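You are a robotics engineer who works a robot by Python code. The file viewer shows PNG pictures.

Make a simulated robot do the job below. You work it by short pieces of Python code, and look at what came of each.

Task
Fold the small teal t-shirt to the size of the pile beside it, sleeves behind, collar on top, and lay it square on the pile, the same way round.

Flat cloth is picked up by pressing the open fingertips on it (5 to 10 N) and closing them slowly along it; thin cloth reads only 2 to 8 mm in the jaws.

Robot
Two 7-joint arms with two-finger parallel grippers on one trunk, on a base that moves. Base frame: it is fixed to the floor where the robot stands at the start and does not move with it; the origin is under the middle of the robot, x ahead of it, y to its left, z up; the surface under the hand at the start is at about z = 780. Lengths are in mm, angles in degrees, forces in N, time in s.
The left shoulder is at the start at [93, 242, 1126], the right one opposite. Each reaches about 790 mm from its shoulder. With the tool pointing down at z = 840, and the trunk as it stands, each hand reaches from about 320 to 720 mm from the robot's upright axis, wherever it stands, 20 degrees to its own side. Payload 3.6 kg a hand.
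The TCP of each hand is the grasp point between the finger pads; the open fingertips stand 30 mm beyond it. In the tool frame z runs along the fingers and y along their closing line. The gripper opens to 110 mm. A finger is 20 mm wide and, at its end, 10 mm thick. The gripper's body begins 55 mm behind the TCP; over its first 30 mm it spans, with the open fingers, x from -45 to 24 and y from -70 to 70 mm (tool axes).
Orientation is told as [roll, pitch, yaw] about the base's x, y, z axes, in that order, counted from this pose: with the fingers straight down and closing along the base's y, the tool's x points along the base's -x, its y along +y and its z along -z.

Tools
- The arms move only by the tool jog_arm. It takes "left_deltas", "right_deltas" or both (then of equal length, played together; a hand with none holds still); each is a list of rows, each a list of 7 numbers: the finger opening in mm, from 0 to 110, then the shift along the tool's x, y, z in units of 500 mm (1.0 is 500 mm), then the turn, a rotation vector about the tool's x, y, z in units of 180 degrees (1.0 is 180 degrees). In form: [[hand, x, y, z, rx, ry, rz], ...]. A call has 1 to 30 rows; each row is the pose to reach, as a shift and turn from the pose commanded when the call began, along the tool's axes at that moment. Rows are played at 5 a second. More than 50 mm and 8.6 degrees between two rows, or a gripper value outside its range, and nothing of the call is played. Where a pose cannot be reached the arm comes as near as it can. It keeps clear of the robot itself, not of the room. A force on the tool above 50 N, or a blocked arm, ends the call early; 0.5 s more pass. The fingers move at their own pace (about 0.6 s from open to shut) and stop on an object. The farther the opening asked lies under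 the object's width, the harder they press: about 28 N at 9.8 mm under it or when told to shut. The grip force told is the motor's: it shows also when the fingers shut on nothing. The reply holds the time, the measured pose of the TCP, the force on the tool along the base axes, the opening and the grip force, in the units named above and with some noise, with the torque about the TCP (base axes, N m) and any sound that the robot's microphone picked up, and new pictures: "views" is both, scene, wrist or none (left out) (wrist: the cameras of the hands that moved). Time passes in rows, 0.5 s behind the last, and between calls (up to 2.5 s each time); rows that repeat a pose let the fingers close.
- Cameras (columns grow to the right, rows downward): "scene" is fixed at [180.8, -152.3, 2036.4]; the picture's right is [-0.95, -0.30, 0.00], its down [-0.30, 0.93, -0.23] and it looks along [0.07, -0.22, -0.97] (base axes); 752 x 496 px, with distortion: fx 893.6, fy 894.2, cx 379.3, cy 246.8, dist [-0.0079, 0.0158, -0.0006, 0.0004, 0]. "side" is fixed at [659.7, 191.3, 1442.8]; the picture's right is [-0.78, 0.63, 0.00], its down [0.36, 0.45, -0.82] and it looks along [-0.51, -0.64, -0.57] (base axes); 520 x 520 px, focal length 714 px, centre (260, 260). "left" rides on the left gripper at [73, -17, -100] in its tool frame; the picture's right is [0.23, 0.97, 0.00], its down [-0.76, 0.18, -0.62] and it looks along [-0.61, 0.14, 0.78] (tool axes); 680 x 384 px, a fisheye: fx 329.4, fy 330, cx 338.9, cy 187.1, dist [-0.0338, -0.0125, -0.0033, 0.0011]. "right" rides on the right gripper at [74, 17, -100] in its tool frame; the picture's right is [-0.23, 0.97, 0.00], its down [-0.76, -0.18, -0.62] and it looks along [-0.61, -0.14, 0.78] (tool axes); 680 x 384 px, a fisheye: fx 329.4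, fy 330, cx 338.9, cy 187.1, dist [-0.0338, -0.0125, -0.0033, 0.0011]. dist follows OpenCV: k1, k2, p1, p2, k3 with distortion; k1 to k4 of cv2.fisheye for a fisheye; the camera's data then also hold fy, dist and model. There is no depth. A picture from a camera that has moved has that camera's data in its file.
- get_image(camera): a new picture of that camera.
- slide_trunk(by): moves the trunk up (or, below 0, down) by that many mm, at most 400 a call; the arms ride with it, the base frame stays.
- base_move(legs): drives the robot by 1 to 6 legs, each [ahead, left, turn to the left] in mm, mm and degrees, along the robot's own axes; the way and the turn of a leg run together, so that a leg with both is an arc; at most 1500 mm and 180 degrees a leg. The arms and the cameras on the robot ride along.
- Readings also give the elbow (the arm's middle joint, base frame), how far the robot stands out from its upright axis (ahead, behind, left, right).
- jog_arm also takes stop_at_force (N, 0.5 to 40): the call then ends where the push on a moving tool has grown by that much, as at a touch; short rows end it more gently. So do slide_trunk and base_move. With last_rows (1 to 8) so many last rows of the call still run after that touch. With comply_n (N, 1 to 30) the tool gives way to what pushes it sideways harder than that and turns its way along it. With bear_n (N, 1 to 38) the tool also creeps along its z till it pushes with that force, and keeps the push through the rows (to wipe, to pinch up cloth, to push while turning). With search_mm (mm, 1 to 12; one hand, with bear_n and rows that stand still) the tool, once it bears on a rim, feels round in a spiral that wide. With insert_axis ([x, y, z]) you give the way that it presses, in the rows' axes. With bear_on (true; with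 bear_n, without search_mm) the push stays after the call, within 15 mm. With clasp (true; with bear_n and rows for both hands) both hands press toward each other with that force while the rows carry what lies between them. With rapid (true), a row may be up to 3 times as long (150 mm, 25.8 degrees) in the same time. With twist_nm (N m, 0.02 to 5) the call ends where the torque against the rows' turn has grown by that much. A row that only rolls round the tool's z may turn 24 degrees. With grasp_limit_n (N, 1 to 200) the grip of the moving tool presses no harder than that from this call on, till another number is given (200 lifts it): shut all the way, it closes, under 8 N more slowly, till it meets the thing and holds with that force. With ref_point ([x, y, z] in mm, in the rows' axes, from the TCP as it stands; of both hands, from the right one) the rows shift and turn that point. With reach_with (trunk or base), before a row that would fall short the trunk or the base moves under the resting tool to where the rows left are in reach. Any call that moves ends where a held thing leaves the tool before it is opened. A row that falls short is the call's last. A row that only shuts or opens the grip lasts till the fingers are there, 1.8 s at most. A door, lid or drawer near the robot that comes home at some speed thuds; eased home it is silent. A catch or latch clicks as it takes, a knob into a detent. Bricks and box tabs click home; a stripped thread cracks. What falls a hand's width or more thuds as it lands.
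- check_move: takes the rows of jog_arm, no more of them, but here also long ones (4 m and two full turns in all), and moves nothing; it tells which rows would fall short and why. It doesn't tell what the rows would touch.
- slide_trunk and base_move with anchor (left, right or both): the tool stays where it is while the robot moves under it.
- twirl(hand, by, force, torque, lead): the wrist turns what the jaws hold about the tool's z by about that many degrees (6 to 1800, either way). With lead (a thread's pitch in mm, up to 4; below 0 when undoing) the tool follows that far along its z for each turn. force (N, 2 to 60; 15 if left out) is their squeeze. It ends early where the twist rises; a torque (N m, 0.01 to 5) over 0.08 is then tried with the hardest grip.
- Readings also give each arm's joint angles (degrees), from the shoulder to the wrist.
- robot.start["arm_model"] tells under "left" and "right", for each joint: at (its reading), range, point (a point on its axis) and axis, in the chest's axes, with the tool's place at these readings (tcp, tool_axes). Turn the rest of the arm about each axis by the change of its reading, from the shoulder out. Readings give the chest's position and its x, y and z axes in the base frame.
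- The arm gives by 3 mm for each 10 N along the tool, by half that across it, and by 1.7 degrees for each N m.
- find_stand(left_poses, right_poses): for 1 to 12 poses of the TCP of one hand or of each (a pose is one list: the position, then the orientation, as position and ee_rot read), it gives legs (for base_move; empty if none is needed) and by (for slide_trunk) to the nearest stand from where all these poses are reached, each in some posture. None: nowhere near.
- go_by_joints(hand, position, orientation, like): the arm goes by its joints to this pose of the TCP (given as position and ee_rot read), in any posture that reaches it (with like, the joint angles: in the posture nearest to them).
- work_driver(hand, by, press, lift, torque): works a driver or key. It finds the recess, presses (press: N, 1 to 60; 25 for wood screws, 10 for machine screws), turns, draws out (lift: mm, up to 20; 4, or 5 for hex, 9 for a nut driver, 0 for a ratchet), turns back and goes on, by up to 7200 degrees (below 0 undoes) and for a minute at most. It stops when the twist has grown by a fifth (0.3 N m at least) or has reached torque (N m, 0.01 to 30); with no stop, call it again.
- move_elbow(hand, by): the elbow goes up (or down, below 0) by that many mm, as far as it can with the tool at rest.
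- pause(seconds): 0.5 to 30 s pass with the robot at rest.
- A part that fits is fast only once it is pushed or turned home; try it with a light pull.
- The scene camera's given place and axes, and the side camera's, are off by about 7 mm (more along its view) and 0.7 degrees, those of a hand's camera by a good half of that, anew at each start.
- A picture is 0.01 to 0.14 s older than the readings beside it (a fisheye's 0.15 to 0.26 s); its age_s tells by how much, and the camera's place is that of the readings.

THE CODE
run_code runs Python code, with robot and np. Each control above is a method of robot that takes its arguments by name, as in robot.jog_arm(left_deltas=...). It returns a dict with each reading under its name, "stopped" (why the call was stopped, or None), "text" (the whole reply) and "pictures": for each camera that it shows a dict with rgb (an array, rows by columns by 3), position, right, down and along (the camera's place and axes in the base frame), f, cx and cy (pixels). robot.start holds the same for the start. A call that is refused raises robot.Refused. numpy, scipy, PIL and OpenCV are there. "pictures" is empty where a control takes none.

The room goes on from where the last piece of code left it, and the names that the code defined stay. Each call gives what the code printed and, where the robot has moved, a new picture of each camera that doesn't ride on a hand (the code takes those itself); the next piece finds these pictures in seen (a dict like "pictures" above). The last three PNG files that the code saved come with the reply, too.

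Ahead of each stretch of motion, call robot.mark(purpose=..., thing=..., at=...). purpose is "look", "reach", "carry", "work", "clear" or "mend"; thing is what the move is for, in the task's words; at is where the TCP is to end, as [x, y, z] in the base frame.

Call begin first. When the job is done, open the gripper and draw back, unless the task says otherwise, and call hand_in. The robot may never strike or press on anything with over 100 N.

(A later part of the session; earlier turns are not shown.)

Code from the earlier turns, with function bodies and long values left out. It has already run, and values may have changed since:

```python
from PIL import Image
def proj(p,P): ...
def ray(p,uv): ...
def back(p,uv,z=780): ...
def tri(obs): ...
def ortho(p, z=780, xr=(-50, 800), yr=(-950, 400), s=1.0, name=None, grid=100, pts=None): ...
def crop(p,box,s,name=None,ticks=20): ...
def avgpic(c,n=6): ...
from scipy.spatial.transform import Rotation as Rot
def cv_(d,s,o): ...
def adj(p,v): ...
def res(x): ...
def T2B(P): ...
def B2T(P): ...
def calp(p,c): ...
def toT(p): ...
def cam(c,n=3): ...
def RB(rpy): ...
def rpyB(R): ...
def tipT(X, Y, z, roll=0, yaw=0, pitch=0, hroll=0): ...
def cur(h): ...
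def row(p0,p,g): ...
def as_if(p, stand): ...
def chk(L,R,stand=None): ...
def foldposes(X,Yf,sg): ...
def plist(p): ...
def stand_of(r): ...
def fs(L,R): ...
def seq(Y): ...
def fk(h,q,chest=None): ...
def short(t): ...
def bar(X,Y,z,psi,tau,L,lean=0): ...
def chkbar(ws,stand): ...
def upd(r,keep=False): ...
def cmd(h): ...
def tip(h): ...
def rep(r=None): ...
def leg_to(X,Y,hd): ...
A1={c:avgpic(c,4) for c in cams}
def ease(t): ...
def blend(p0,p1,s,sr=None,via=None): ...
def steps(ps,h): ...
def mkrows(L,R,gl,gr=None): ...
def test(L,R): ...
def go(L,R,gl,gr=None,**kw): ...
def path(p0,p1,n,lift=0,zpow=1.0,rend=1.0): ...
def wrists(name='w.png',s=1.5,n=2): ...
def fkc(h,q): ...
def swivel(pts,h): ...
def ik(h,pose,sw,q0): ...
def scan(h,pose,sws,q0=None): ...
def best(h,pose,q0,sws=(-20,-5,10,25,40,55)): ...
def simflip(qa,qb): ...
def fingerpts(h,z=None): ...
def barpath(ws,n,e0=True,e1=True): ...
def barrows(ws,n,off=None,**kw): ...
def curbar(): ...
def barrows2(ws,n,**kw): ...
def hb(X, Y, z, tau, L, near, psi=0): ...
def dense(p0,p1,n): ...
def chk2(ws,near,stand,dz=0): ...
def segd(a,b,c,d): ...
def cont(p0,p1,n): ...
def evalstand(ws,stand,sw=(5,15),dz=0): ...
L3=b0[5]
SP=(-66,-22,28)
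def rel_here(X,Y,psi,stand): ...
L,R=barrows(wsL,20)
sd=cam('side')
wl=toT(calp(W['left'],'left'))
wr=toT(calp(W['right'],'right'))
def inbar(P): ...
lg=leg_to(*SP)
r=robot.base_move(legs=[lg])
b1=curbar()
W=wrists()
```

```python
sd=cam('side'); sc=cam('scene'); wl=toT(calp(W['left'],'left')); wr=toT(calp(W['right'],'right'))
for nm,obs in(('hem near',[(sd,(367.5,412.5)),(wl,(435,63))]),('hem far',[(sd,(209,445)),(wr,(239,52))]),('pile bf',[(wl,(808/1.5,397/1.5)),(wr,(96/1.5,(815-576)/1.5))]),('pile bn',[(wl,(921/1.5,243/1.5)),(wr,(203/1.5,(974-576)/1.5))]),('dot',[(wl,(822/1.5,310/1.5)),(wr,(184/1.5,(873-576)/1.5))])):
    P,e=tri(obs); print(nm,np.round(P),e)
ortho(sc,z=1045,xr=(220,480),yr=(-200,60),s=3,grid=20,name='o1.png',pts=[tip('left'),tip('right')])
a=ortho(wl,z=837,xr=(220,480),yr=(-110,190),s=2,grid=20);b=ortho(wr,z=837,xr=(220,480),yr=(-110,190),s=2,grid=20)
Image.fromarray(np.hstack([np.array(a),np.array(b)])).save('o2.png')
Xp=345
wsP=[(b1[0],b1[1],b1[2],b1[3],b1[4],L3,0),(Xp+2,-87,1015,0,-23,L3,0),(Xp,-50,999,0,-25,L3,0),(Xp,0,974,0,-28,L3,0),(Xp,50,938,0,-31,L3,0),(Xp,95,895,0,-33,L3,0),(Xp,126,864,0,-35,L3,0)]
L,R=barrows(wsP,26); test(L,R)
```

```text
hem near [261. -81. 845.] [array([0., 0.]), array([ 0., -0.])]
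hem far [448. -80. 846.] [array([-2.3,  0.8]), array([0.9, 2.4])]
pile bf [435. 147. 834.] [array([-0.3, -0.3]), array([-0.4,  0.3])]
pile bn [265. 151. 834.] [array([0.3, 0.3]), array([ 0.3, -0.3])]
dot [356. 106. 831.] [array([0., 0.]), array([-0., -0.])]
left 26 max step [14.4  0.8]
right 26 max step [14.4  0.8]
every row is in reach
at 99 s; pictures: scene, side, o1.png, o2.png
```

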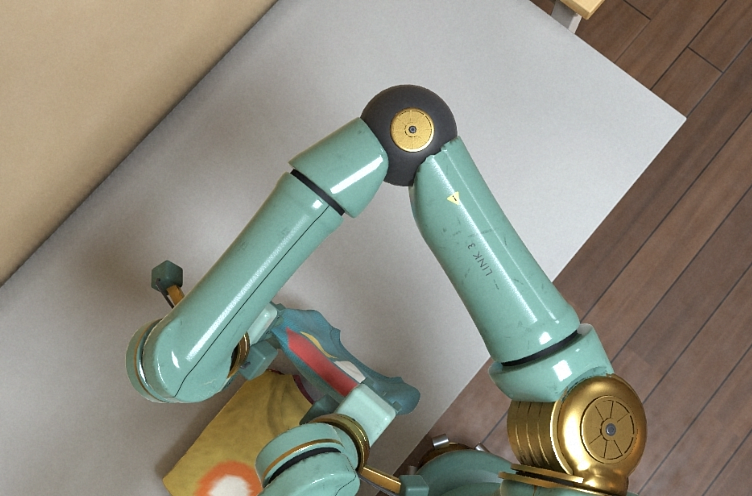

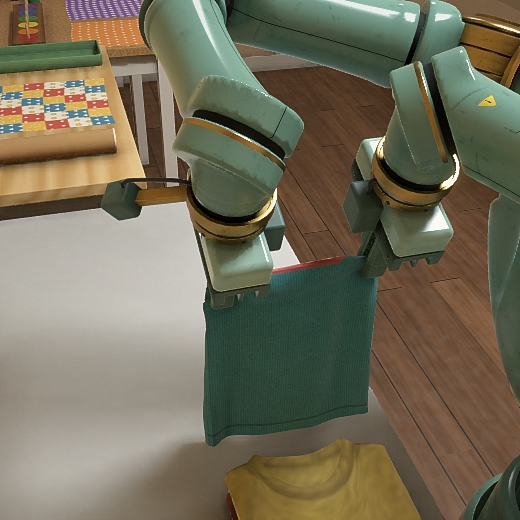

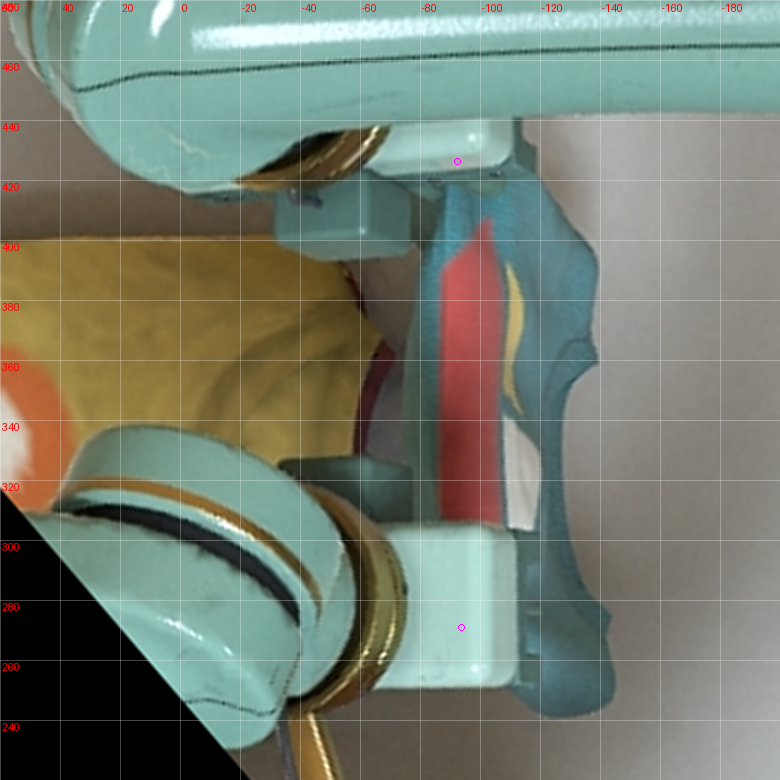

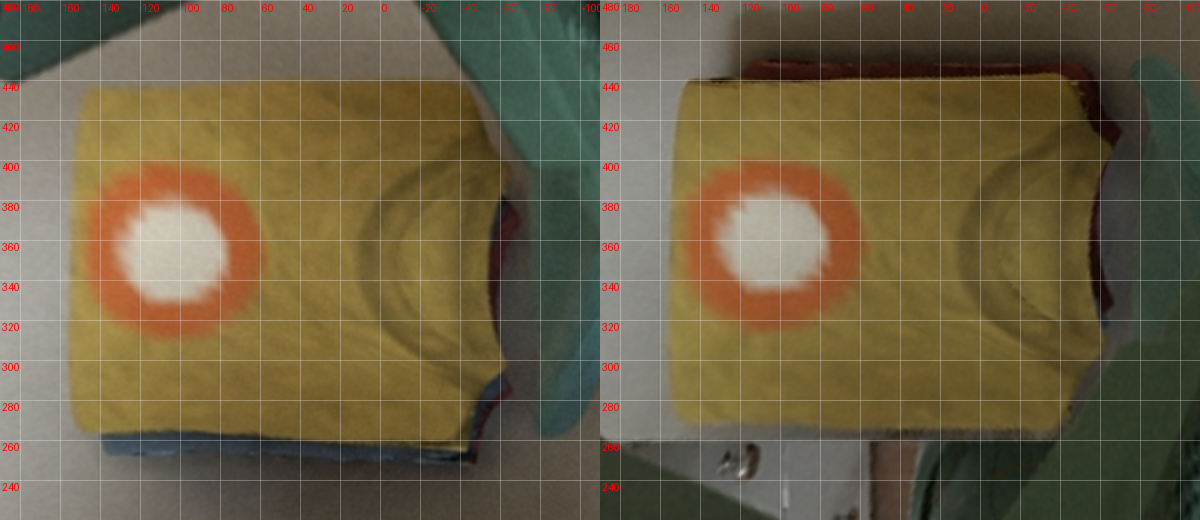

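```python
Xp=349.5
wsP=[(b1[0],b1[1],b1[2],b1[3],b1[4],L3,0),(Xp,-87,1015,0.4,-23,L3,0),(Xp,-50,999,0.4,-25,L3,0),(Xp,0,974,0.4,-28,L3,0),(Xp,50,938,0.4,-31,L3,0),(Xp,95,895,0.4,-33,L3,0),(Xp,128,862,0.4,-34,L3,0)]
wp=barpath(wsP,28); L=[];R=[]
for i,w in enumerate(wp):
    dt=5*min(1,(i+1)/20); a=list(w); b=list(w); a[4]+=dt; b[4]-=dt
    L.append(bar(*a)[0]); R.append(bar(*b)[1])
test(L,R)
scan('right',R[-1],[0,10,20,30])
t=robot.check_move(**mkrows(L,R,0))['text']
if 'every row' in t:
    robot.mark(purpose='carry',thing='teal t-shirt',at=[float(v) for v in R[-1][0]])
    r=go(L,R,0); print([l for l in r['text'].split('\n') if 'short' in l]); W=wrists()
    ortho(cam('scene'),z=850,xr=(200,500),yr=(-140,200),s=3,grid=20,name='o1.png')
```

```text
left 28 max step [13.4  0.5]
right 28 max step [13.6  1. ]
every row is in reach
0 [  84.   -9.  -99.   38.  138. -149.  -44.] margin 14 err 0.0
10 [  87.  -10. -108.   38.  142. -142.  -49.] margin 13 err 0.0
20 [  90.  -11. -117.   38.  146. -135.  -54.] margin 12 err 0.0
30 [  93.  -12. -126.   38.  152. -129.  -58.] margin 11 err 0.0
stopped: None
left tipT [271.8 125.7 861.9] rpyT [-29.    0.2   0.4] F [ 0.3 -1.   0.1] gap 6.8 gf 19.5 q [84.0, 24.3, -97.7, 105.1, 111.5, -67.8, 66.7]
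right tipT [427.8 128.1 862. ] rpyT [ 3.880e+01 -1.000e-01 -1.796e+02] F [-0.6 -0.3  0.1] gap 6.2 gf 22.4 q [89.3, -9.8, -112.8, 38.5, 144.2, -137.4, -51.7]
stand [-70.7 -26.7] 28.7 chest [-19.1, 7.7, 1189.7] t 104.9
[]
at 105 s; pictures: scene, side, w.png, o1.png
```

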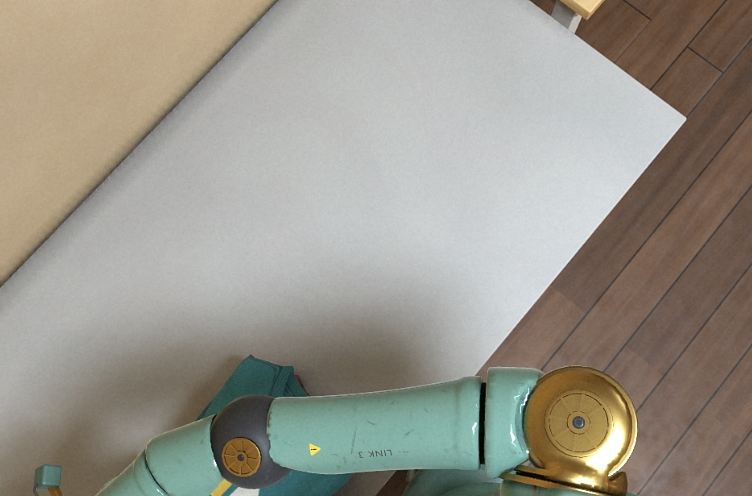

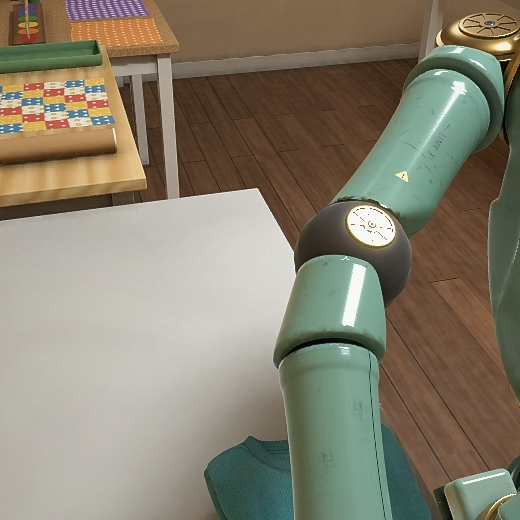

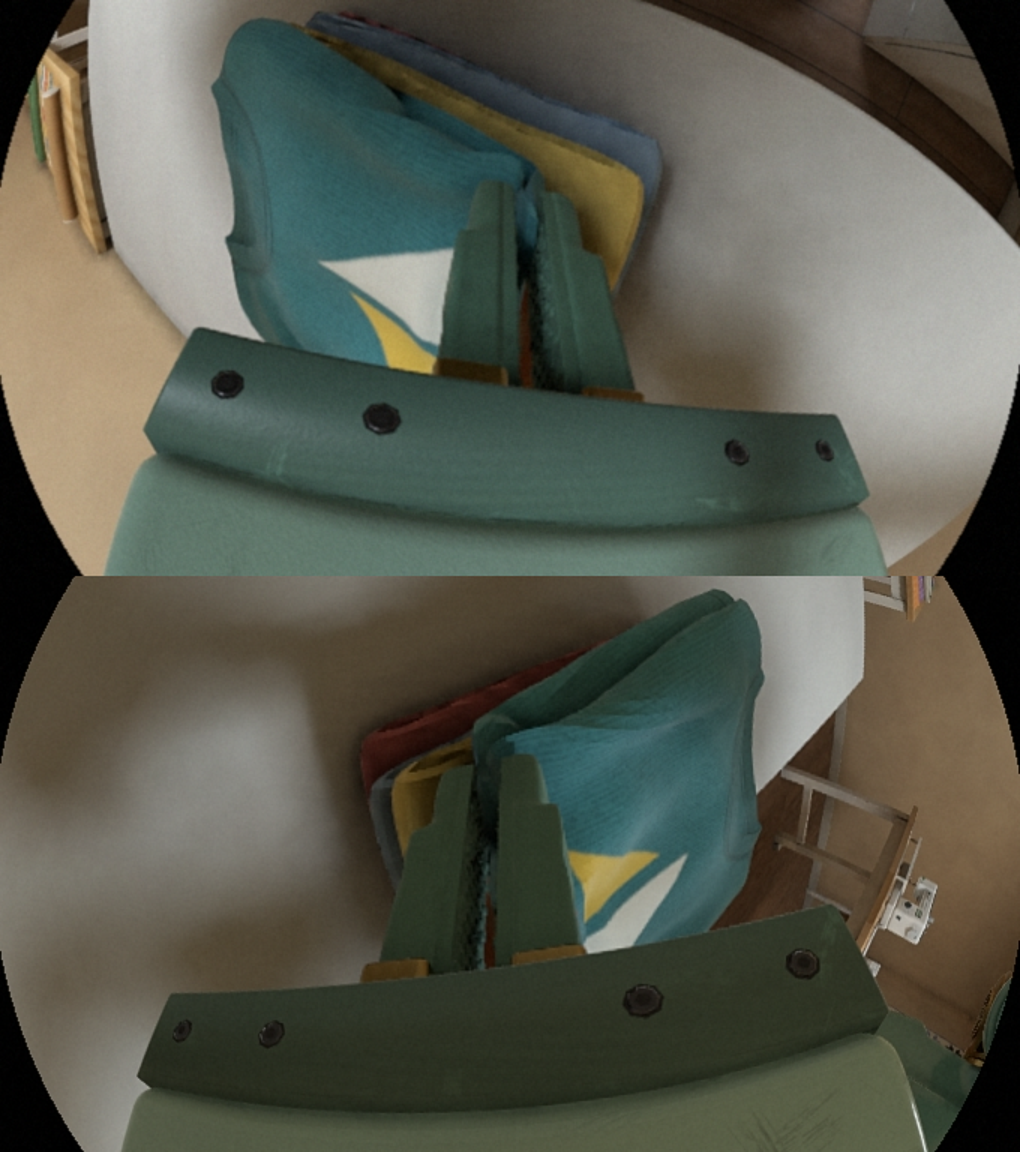

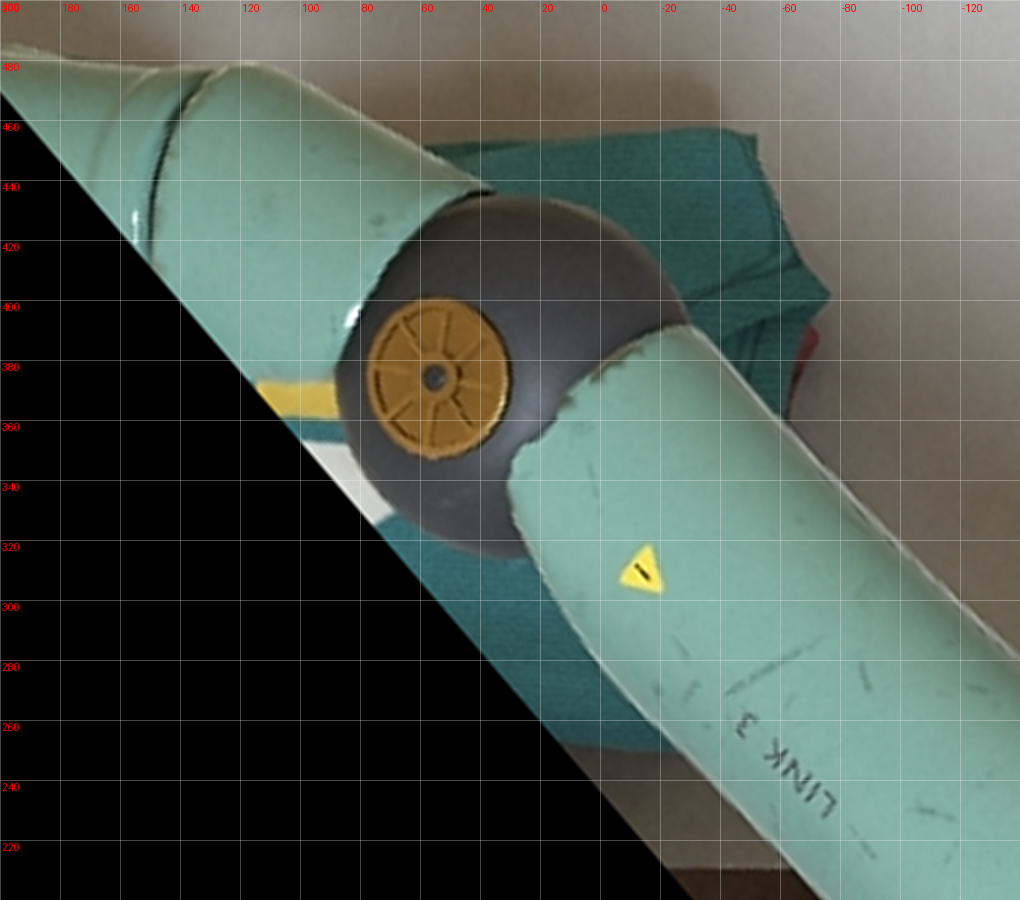

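```python
W={c:avgpic(c,6) for c in('left','right')}; S_=avgpic('side',6); C_=avgpic('scene',6)
crop(W['left'],(120,0,460,260),4,'c1.png'); crop(W['right'],(220,0,540,260),4,'c2.png')
a=crop(S_,(190,400,460,520),4); b=crop(C_,(170,340,440,496),4)
Image.fromarray(np.vstack([np.array(a),np.array(b)])).save('c3.png')
```

```text
at 105 s; pictures: c1.png, c2.png, c3.png
```

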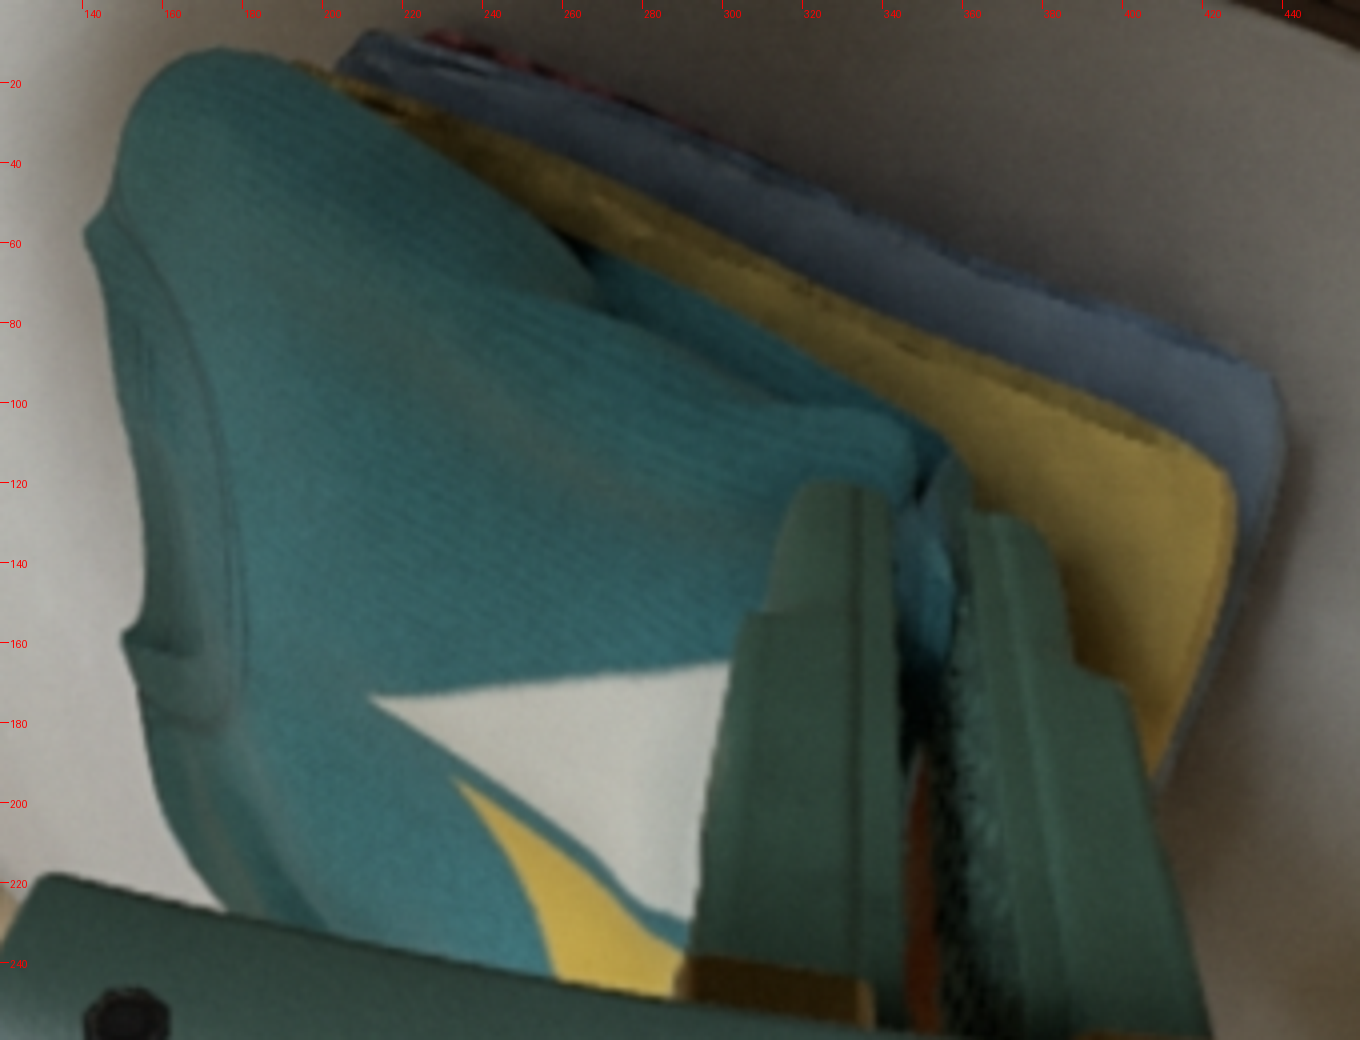

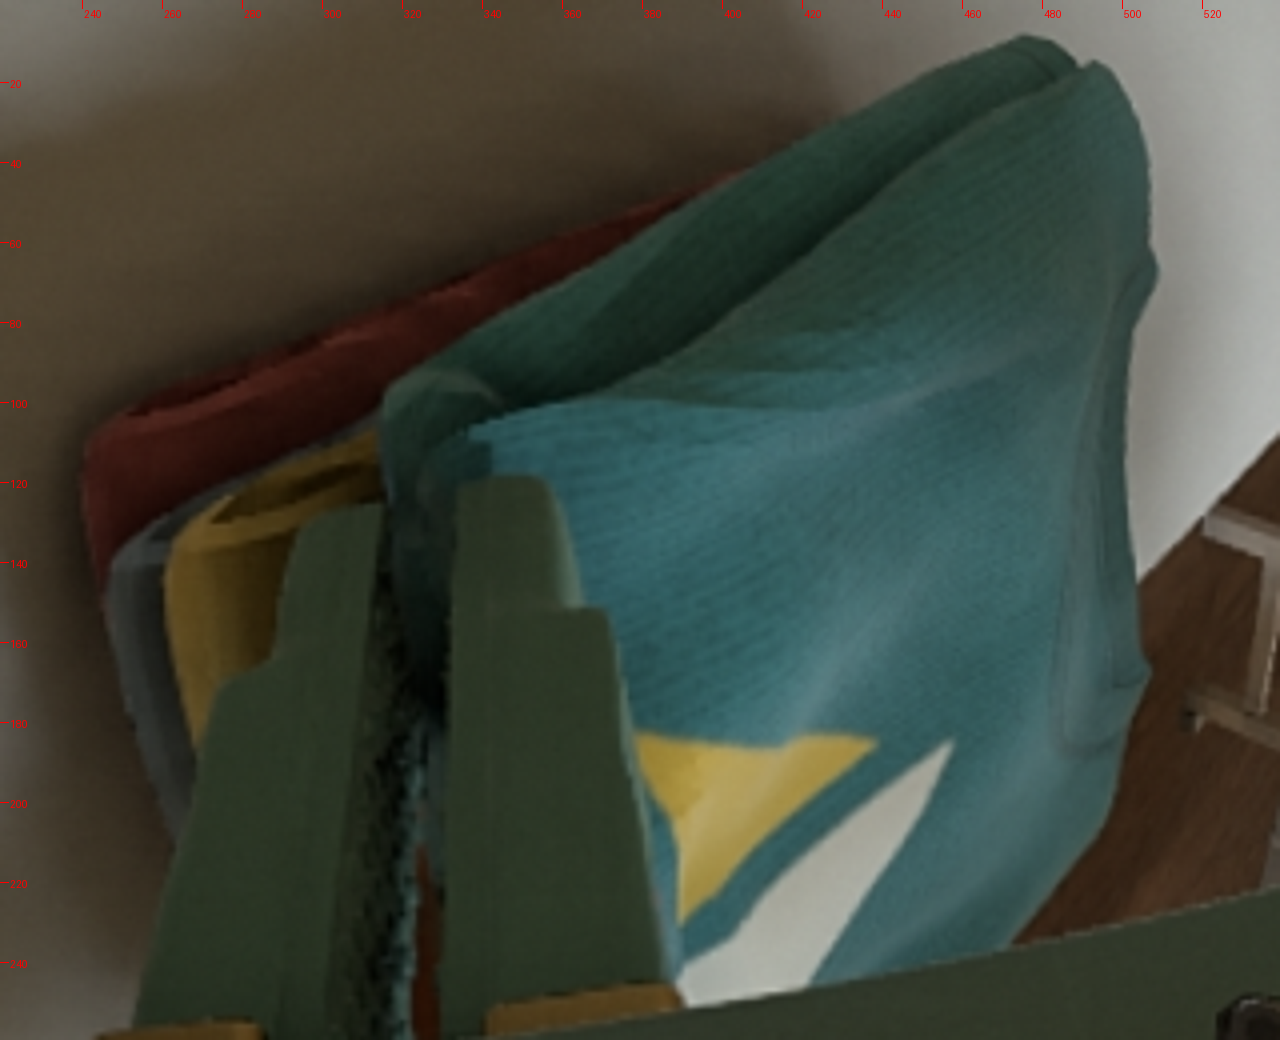

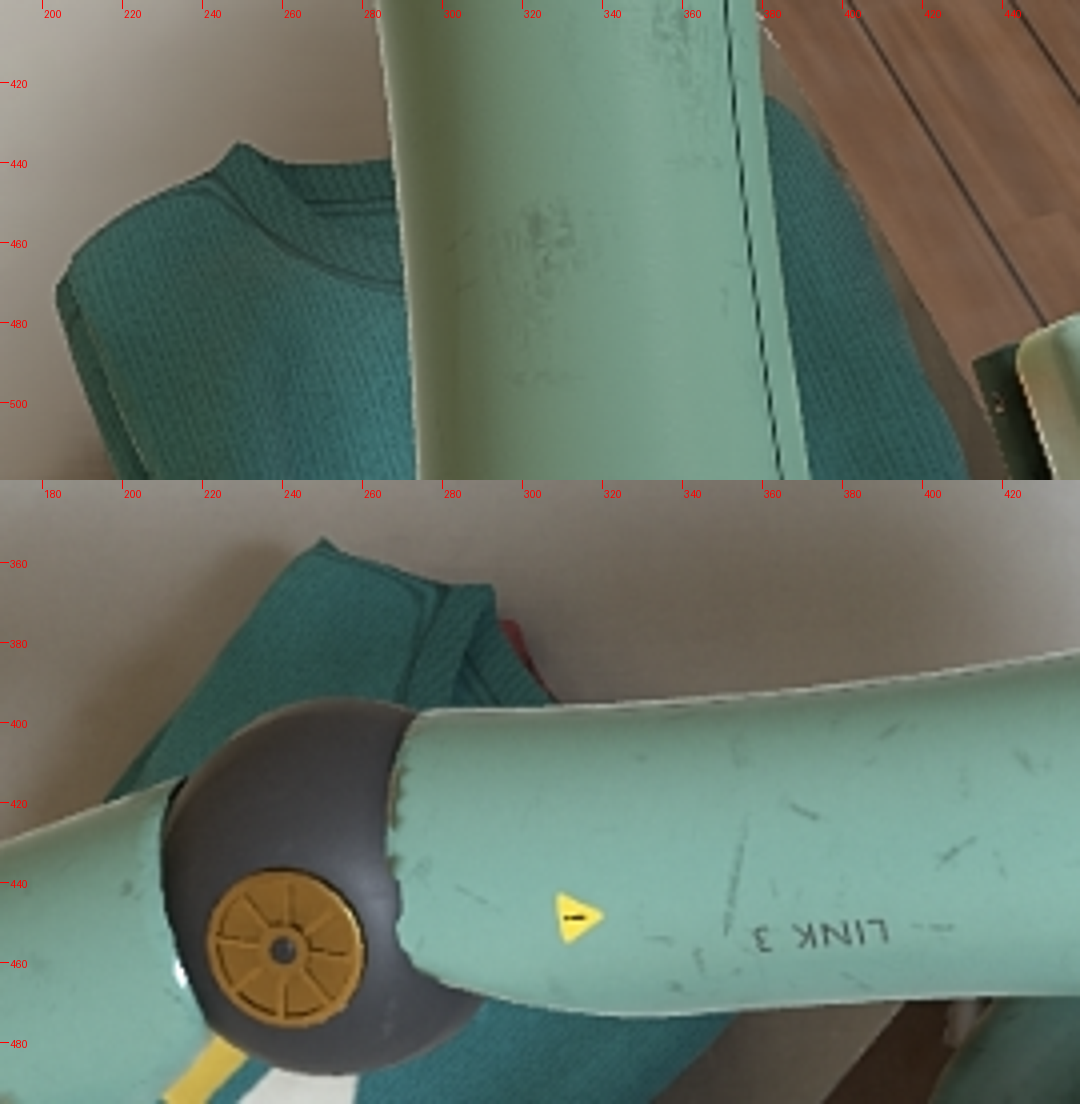

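```python
sd=toT(calp(S_,'side')); sc=toT(calp(C_,'scene')); wl=toT(calp(W['left'],'left')); wr=toT(calp(W['right'],'right'))
for nm,obs in(('collar far',[(sd,(249.5,435)),(sc,(292.5,365.5)),(wr,(509,66)),(wl,(149.5,158))]),('collar near',[(wl,(140,57)),(wr,(507,168))]),
  ('shoulder far',[(sd,(207,464)),(wr,(493,14.5)),(sc,(248,357))]),('hem far',[(sd,(203.5,472)),(wr,(481,9)),(sc,(250,354))]),
  ('white tip',[(wl,(211,174)),(wr,(458,183.5))]),('yellow tip',[(wl,(232.5,193)),(wr,(439,184))]),
  ('shoulder near',[(sd,(385,425)),(wl,(172,12))]),('pile far fold corner',[(wr,(262,138))]*1+[(toT(calp(A1['scene'],'scene')),(163.5,480))])):
    P,e=tri(obs); print(nm,np.round(P,1),e)
for z in(845,860): print(z,np.round(back(sc,[(352,473),(328,495)],z)),np.round(back(wl,[(172,12),(260,58),(345,108)],z)),np.round(back(wr,[(478,9),(400,45),(325,92)],z)),sep='\n')
```

```text
collar far [400.1 -80.4 849.3] [array([-0., -0.]), array([ 2.6, -0.9]), array([-2.4,  1.9]), array([-0.4,  4.3])]
collar near [287.1 -81.5 853. ] [array([-1.7,  0.4]), array([-1.4, -0. ])]
shoulder far [454.5 -48.  854.6] [array([-0.5,  1.3]), array([0.8, 2.1]), array([-0.1, -1. ])]
hem far [457.7 -51.9 840.7] [array([-0.3, -0.1]), array([-0.3,  1.4]), array([-0.4, -0.6])]
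white tip [344.7  31.9 863.1] [array([-2.3,  0.3]), array([-2.2,  0.3])]
yellow tip [353.9  49.9 858.8] [array([-2.4,  0.2]), array([-2.4,  0.4])]
shoulder near [246.4 -65.  832.9] [array([-0.8,  2.8]), array([-3.1, -1.6])]
pile far fold corner [433.4 144.9 829.6] [array([ 0.5, -0.9]), array([-0. ,  0.4])]
845
[[251. -24. 845.]
 [257.  17. 845.]]
[[243. -42. 845.]
 [257.  53. 845.]
 [265. 113. 845.]]
[[461. -40. 845.]
 [454.  56. 845.]
 [446. 112. 845.]]
860
[[251. -24. 860.]
 [256.  16. 860.]]
[[238. -20. 860.]
 [251.  65. 860.]
 [258. 119. 860.]]
[[466. -13. 860.]
 [459.  71. 860.]
 [453. 121. 860.]]
at 105 s; pictures: none, as the robot has not moved
```

```python
def hb2(X,Y,z,tl,tr,psi=0.4): return bar(X,Y,z,psi,tl,L3,0)[0],bar(X,Y,z,psi,tr,L3,0)[1]
seqw=[(349,131,860.5,-29,-39,0),(348,134.5,858.5,-29,-39,0),(347.5,137,857,-29,-39,0),(347.5,137,857,-29,-39,0)]
rel=[(347.5,137,858,-29,-39,20),(347.5,138,861,-29,-39,36),(347.5,140,866,-29,-38,54),(347.5,144,875,-28,-35,62),(347.5,149,889,-25,-30,68),(347.5,151,907,-20,-24,72),(347.5,148,927,-14,-17,76),(347.5,141,946,-9,-11,80),(347.5,133,960,-5,-6,80),(347.5,128,967,-3,-3,80)]
ps=[hb2(*w[:5]) for w in seqw+rel]; L=[p[0] for p in ps]; R=[p[1] for p in ps]; test(L,R)
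if 'every row' in robot.check_move(**mkrows(L,R,0))['text']:
    robot.mark(purpose='carry',thing='teal t-shirt',at=[float(v) for v in R[2][0]])
    r=go(L[:3],R[:3],0)
    robot.mark(purpose='clear',thing='teal t-shirt',at=[float(v) for v in R[-1][0]])
    r=go(L[4:],R[4:],[w[5] for w in rel]); print([l for l in r['text'].split('\n') if 'short' in l]); W=wrists(n=4)
```

```text
left 14 max step [21.8  6. ]
right 14 max step [22.2  7. ]
every row is in reach
stopped: None
left tipT [269.8 135.3 856.8] rpyT [-29.    0.2   0.4] F [ 0.  -0.9  0. ] gap 6.8 gf 19.6 q [83.4, 25.7, -97.7, 105.0, 111.6, -67.8, 65.1]
right tipT [425.8 136.8 857.5] rpyT [ 3.870e+01 -1.000e-01 -1.796e+02] F [-0.1 -0.2  0.2] gap 6.2 gf 22.4 q [87.4, -13.4, -112.4, 31.6, 142.9, -137.9, -54.4]
stand [-70.7 -26.7] 28.7 chest [-19.2, 7.5, 1189.7] t 106.5
stopped: None
left tipT [269.8 126.3 967. ] rpyT [-3.2 -0.1  0.6] F [ 0.2 -0.   0.2] gap 80.3 gf 0.1 q [111.6, 9.8, -102.8, 109.1, 125.6, -86.9, 94.0]
right tipT [425.7 128.7 966.2] rpyT [ 2.700e+00  1.000e-01 -1.794e+02] F [-0.3 -0.2 -0.4] gap 80.3 gf 0.1 q [99.9, 23.9, -92.2, 90.4, 127.5, -111.0, -49.7]
stand [-70.7 -26.7] 28.7 chest [-19.1, 7.5, 1189.6] t 109.7
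[]
at 110 s; pictures: scene, side, w.png
```

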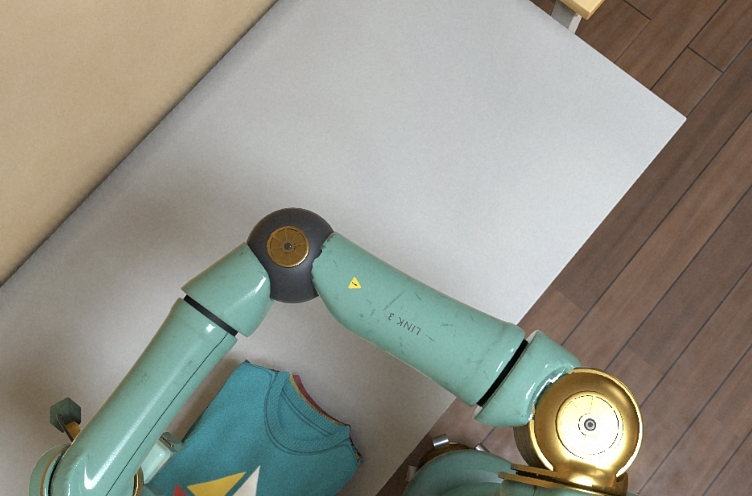

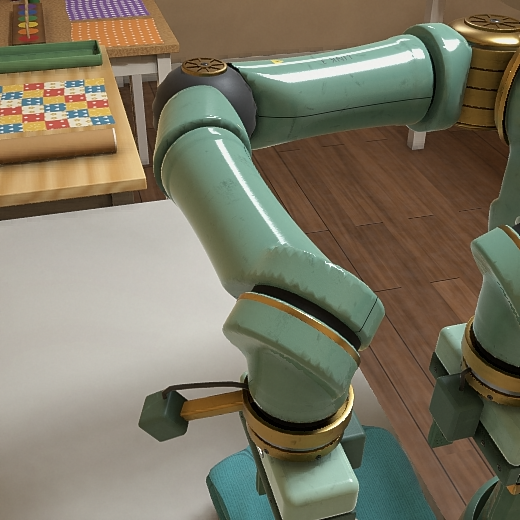

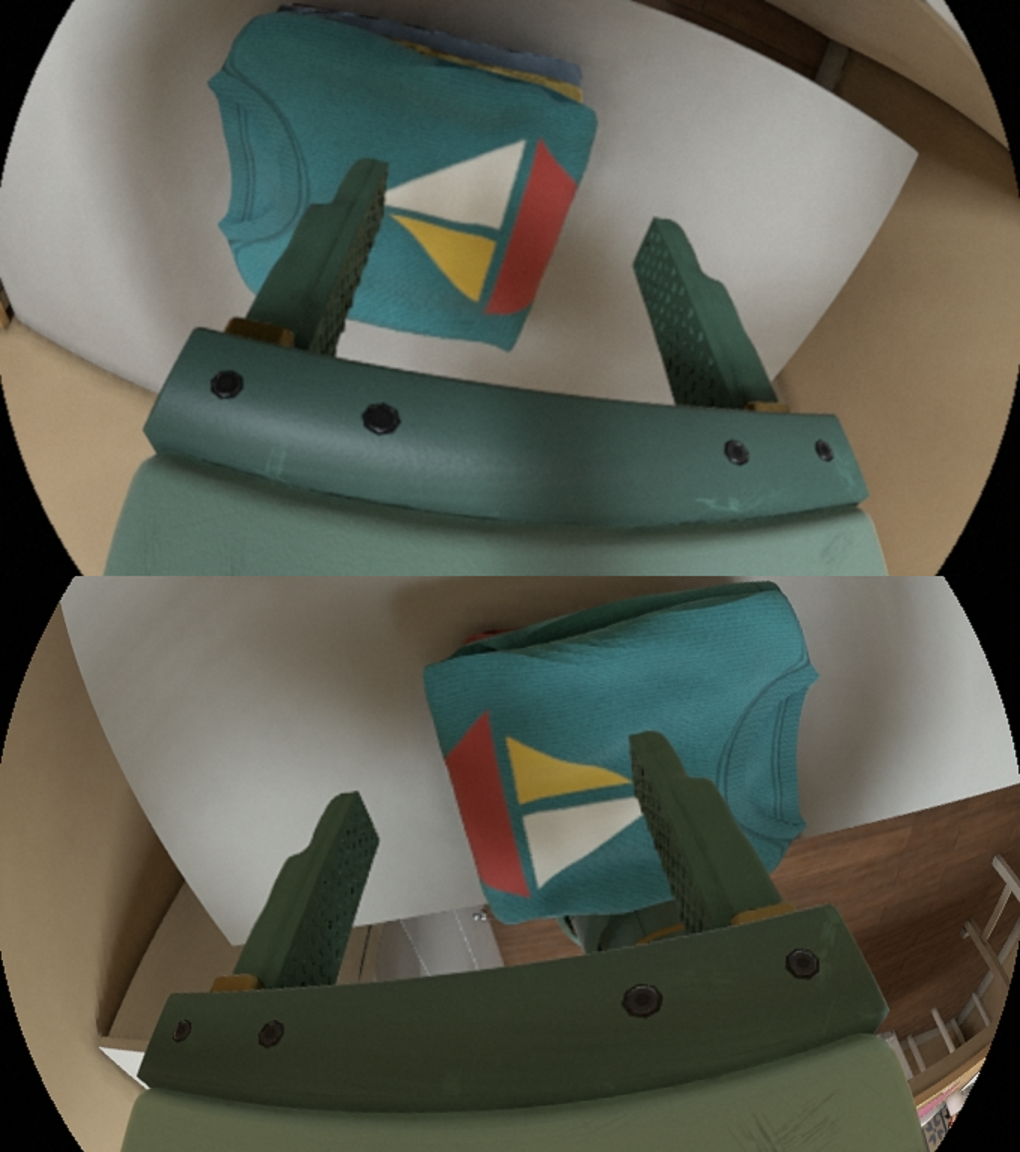

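```python
rep()
W={c:avgpic(c,6) for c in('left','right')}; C_=avgpic('scene',6); S_=avgpic('side',6)
sd=toT(calp(S_,'side')); sc=toT(calp(C_,'scene')); wl=toT(calp(W['left'],'left')); wr=toT(calp(W['right'],'right'))
pile=[(435,145),(438,-42),(397,-67),(298,-66),(257,-44),(263,150),(320,156)]
k=dict(xr=(220,480),yr=(-110,190),s=2,grid=20,pts=pile)
ims=[np.array(ortho(p,z=856,**k)) for p in(sc,wl,wr)]+[np.array(ortho(toT(calp(A1['scene'],'scene')),z=836,**k))]
Image.fromarray(np.vstack([np.hstack(ims[:2]),np.hstack(ims[2:])])).save('o1.png')
crop(W['left'],(120,0,420,250),4,'c1.png'); crop(W['right'],(270,0,570,250),4,'c2.png');
```

```text
left tipT [269.8 126.3 967. ] rpyT [-3.2 -0.1  0.6] F [ 0.2 -0.   0.2] gap 80.3 gf 0.1 q [111.6, 9.8, -102.8, 109.1, 125.6, -86.9, 94.0]
right tipT [425.7 128.7 966.2] rpyT [ 2.700e+00  1.000e-01 -1.794e+02] F [-0.3 -0.2 -0.4] gap 80.3 gf 0.1 q [99.9, 23.9, -92.2, 90.4, 127.5, -111.0, -49.7]
stand [-70.7 -26.7] 28.7 chest [-19.1, 7.5, 1189.6] t 109.7
at 110 s; pictures: o1.png, c1.png, c2.png
```

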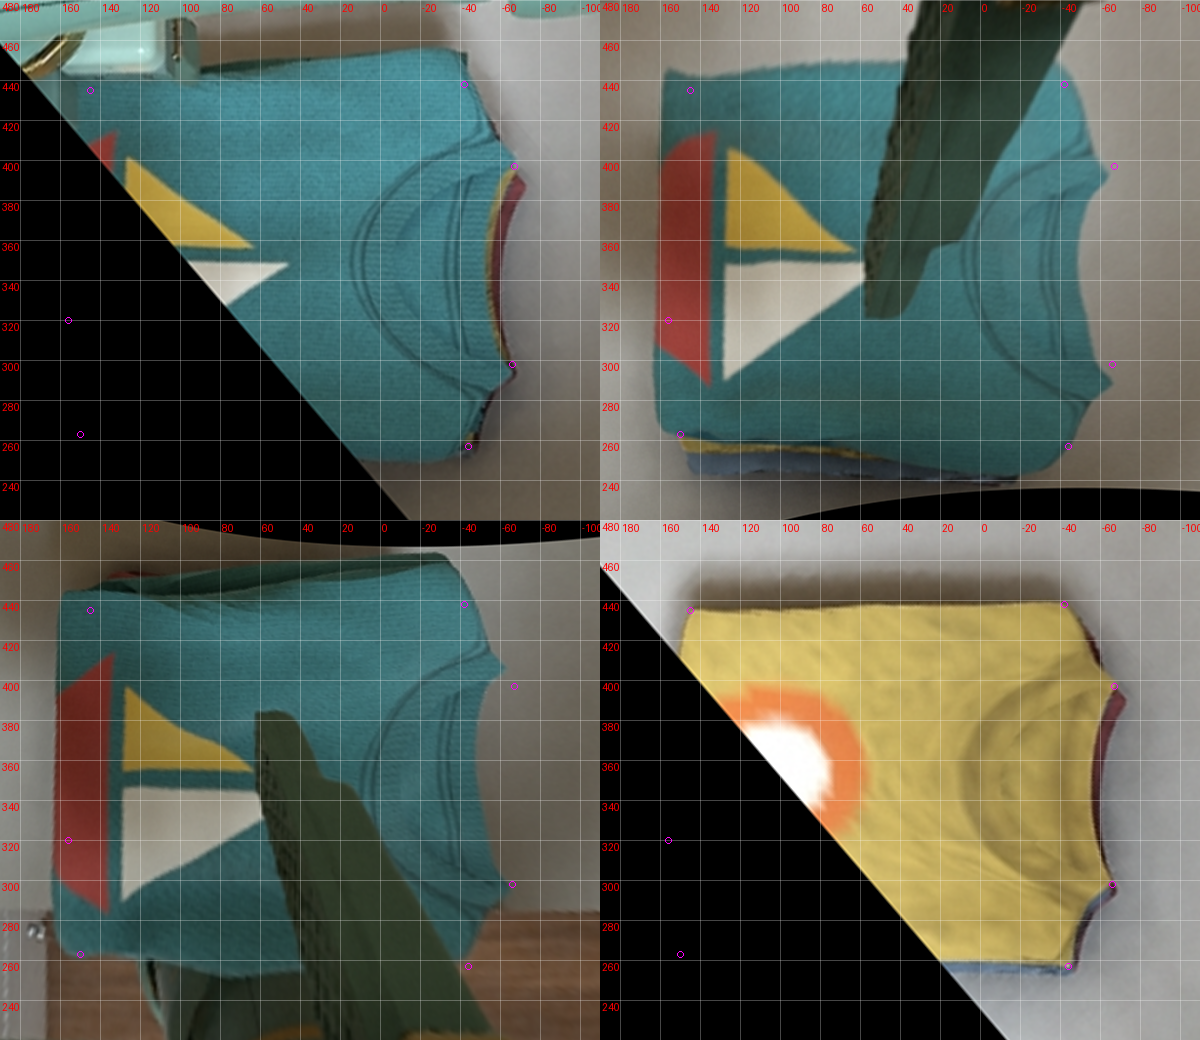

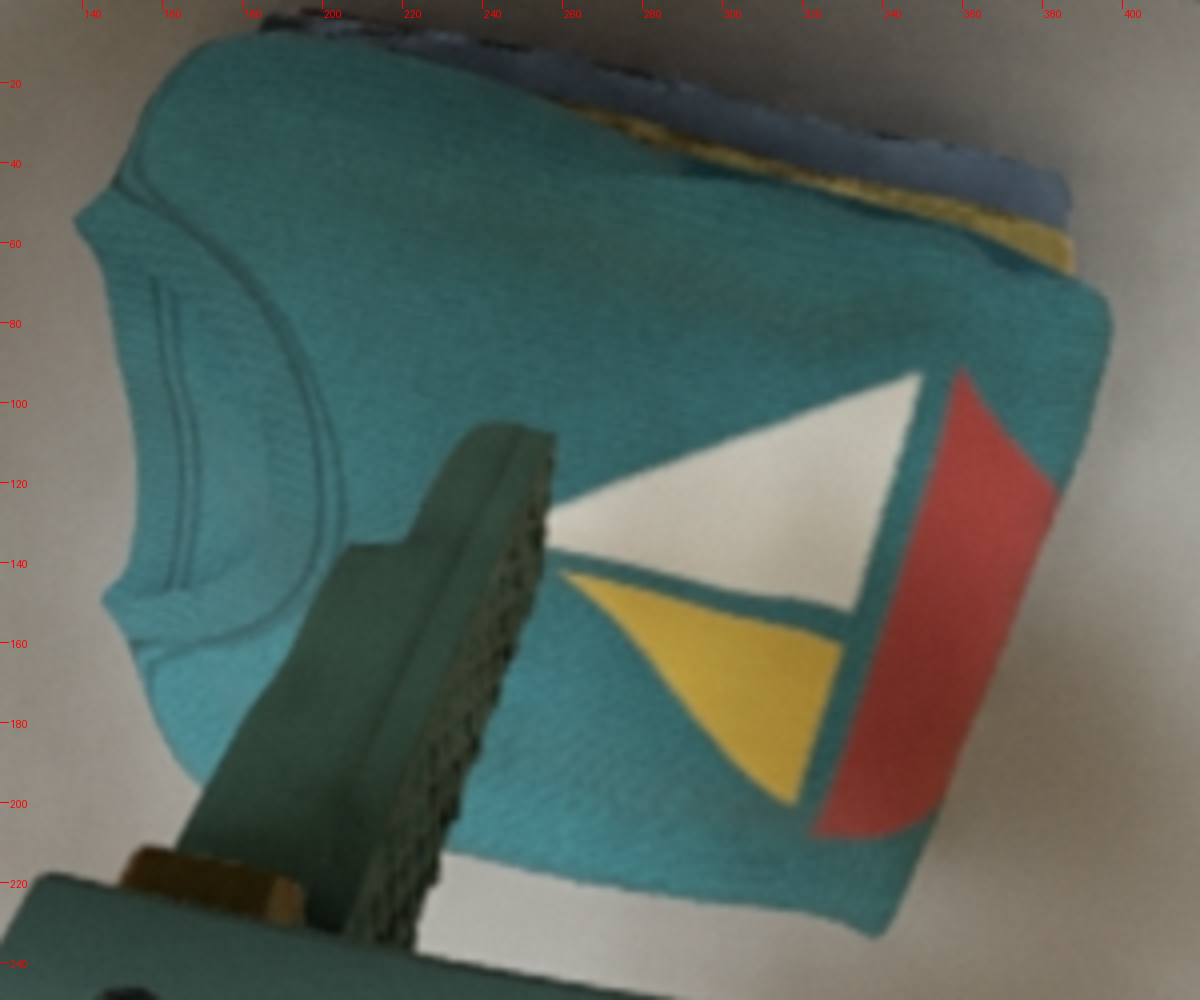

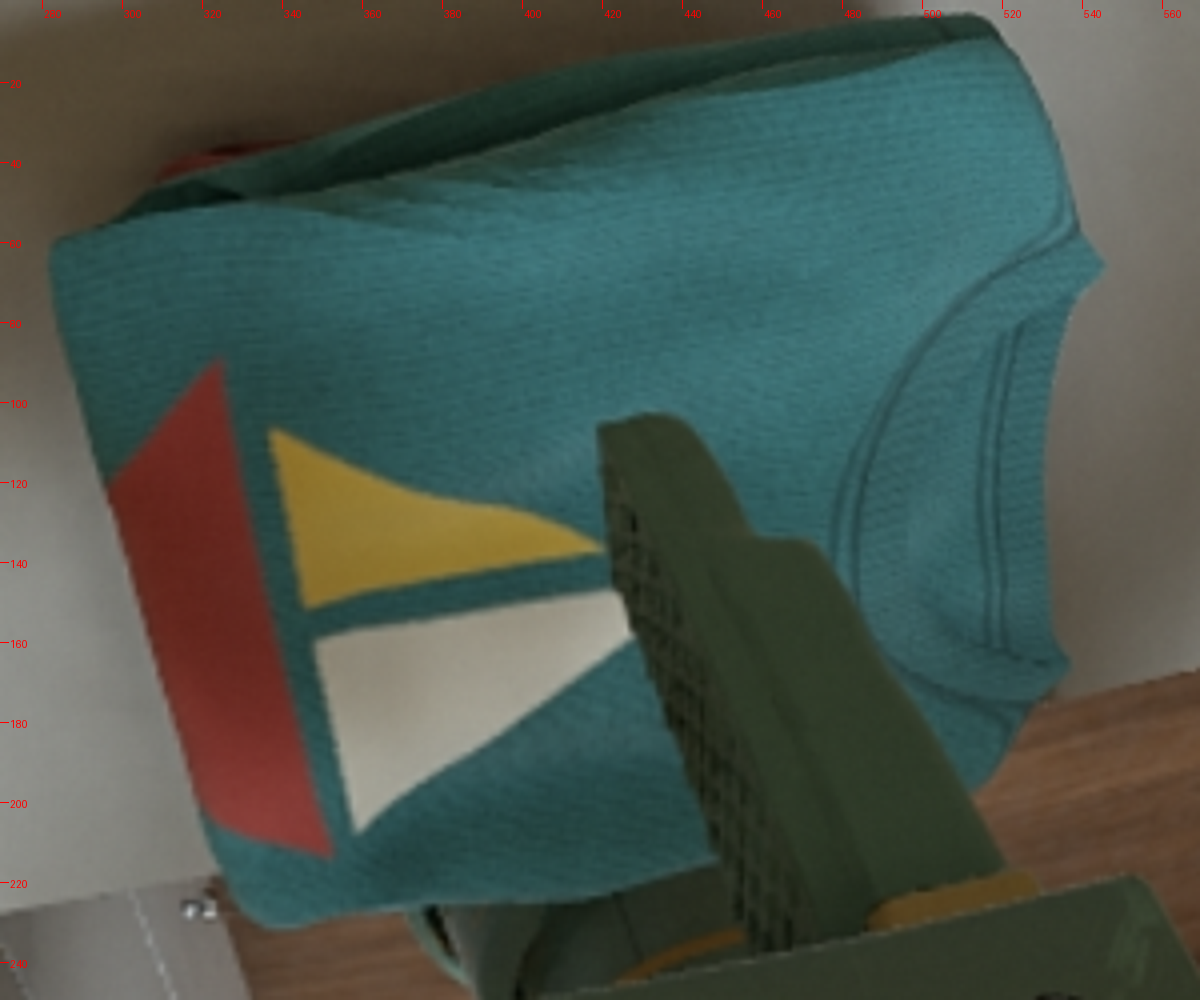

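```python
eL=tipT(255,225,1060,yaw=5); eR=tipT(480,-170,1060,yaw=150)
L=path(cmd('left'),eL,11,zpow=0.7); R=path(cmd('right'),eR,11,zpow=0.7); test(L,R)
if 'every row' in robot.check_move(**mkrows(L,R,110))['text']:
    robot.mark(purpose='clear',thing='teal t-shirt',at=[float(v) for v in eR[0]])
    r=go(L,R,[90,100]+[110]*9); print([l for l in r['text'].split('\n') if 'short' in l]); W=wrists(n=4)
    ims=[np.array(ortho(p,z=856,**k)) for p in(cam('scene'),toT(calp(W['left'],'left')))]
    Image.fromarray(np.hstack(ims)).save('o1.png')
```

```text
left 11 max step [17.2  0.6]
right 11 max step [42.7  3.1]
every row is in reach
stopped: None
left tipT [ 254.6  224.  1060.1] rpyT [-0.2  0.   5. ] F [ 0.1 -0.6  0. ] gap 110.0 gf 0.1 q [124.5, 25.2, -101.5, 112.0, 142.0, -97.8, 89.3]
right tipT [ 480.1 -169.7 1059.3] rpyT [ -0.2   0.  150.1] F [ 0.   0.  -0.1] gap 110.0 gf 0.1 q [117.1, 75.8, -94.0, 112.9, 144.3, -126.1, -39.3]
stand [-70.7 -26.7] 28.7 chest [-19.2, 7.4, 1189.7] t 112.5
[]
at 113 s; pictures: scene, side, w.png, o1.png
```

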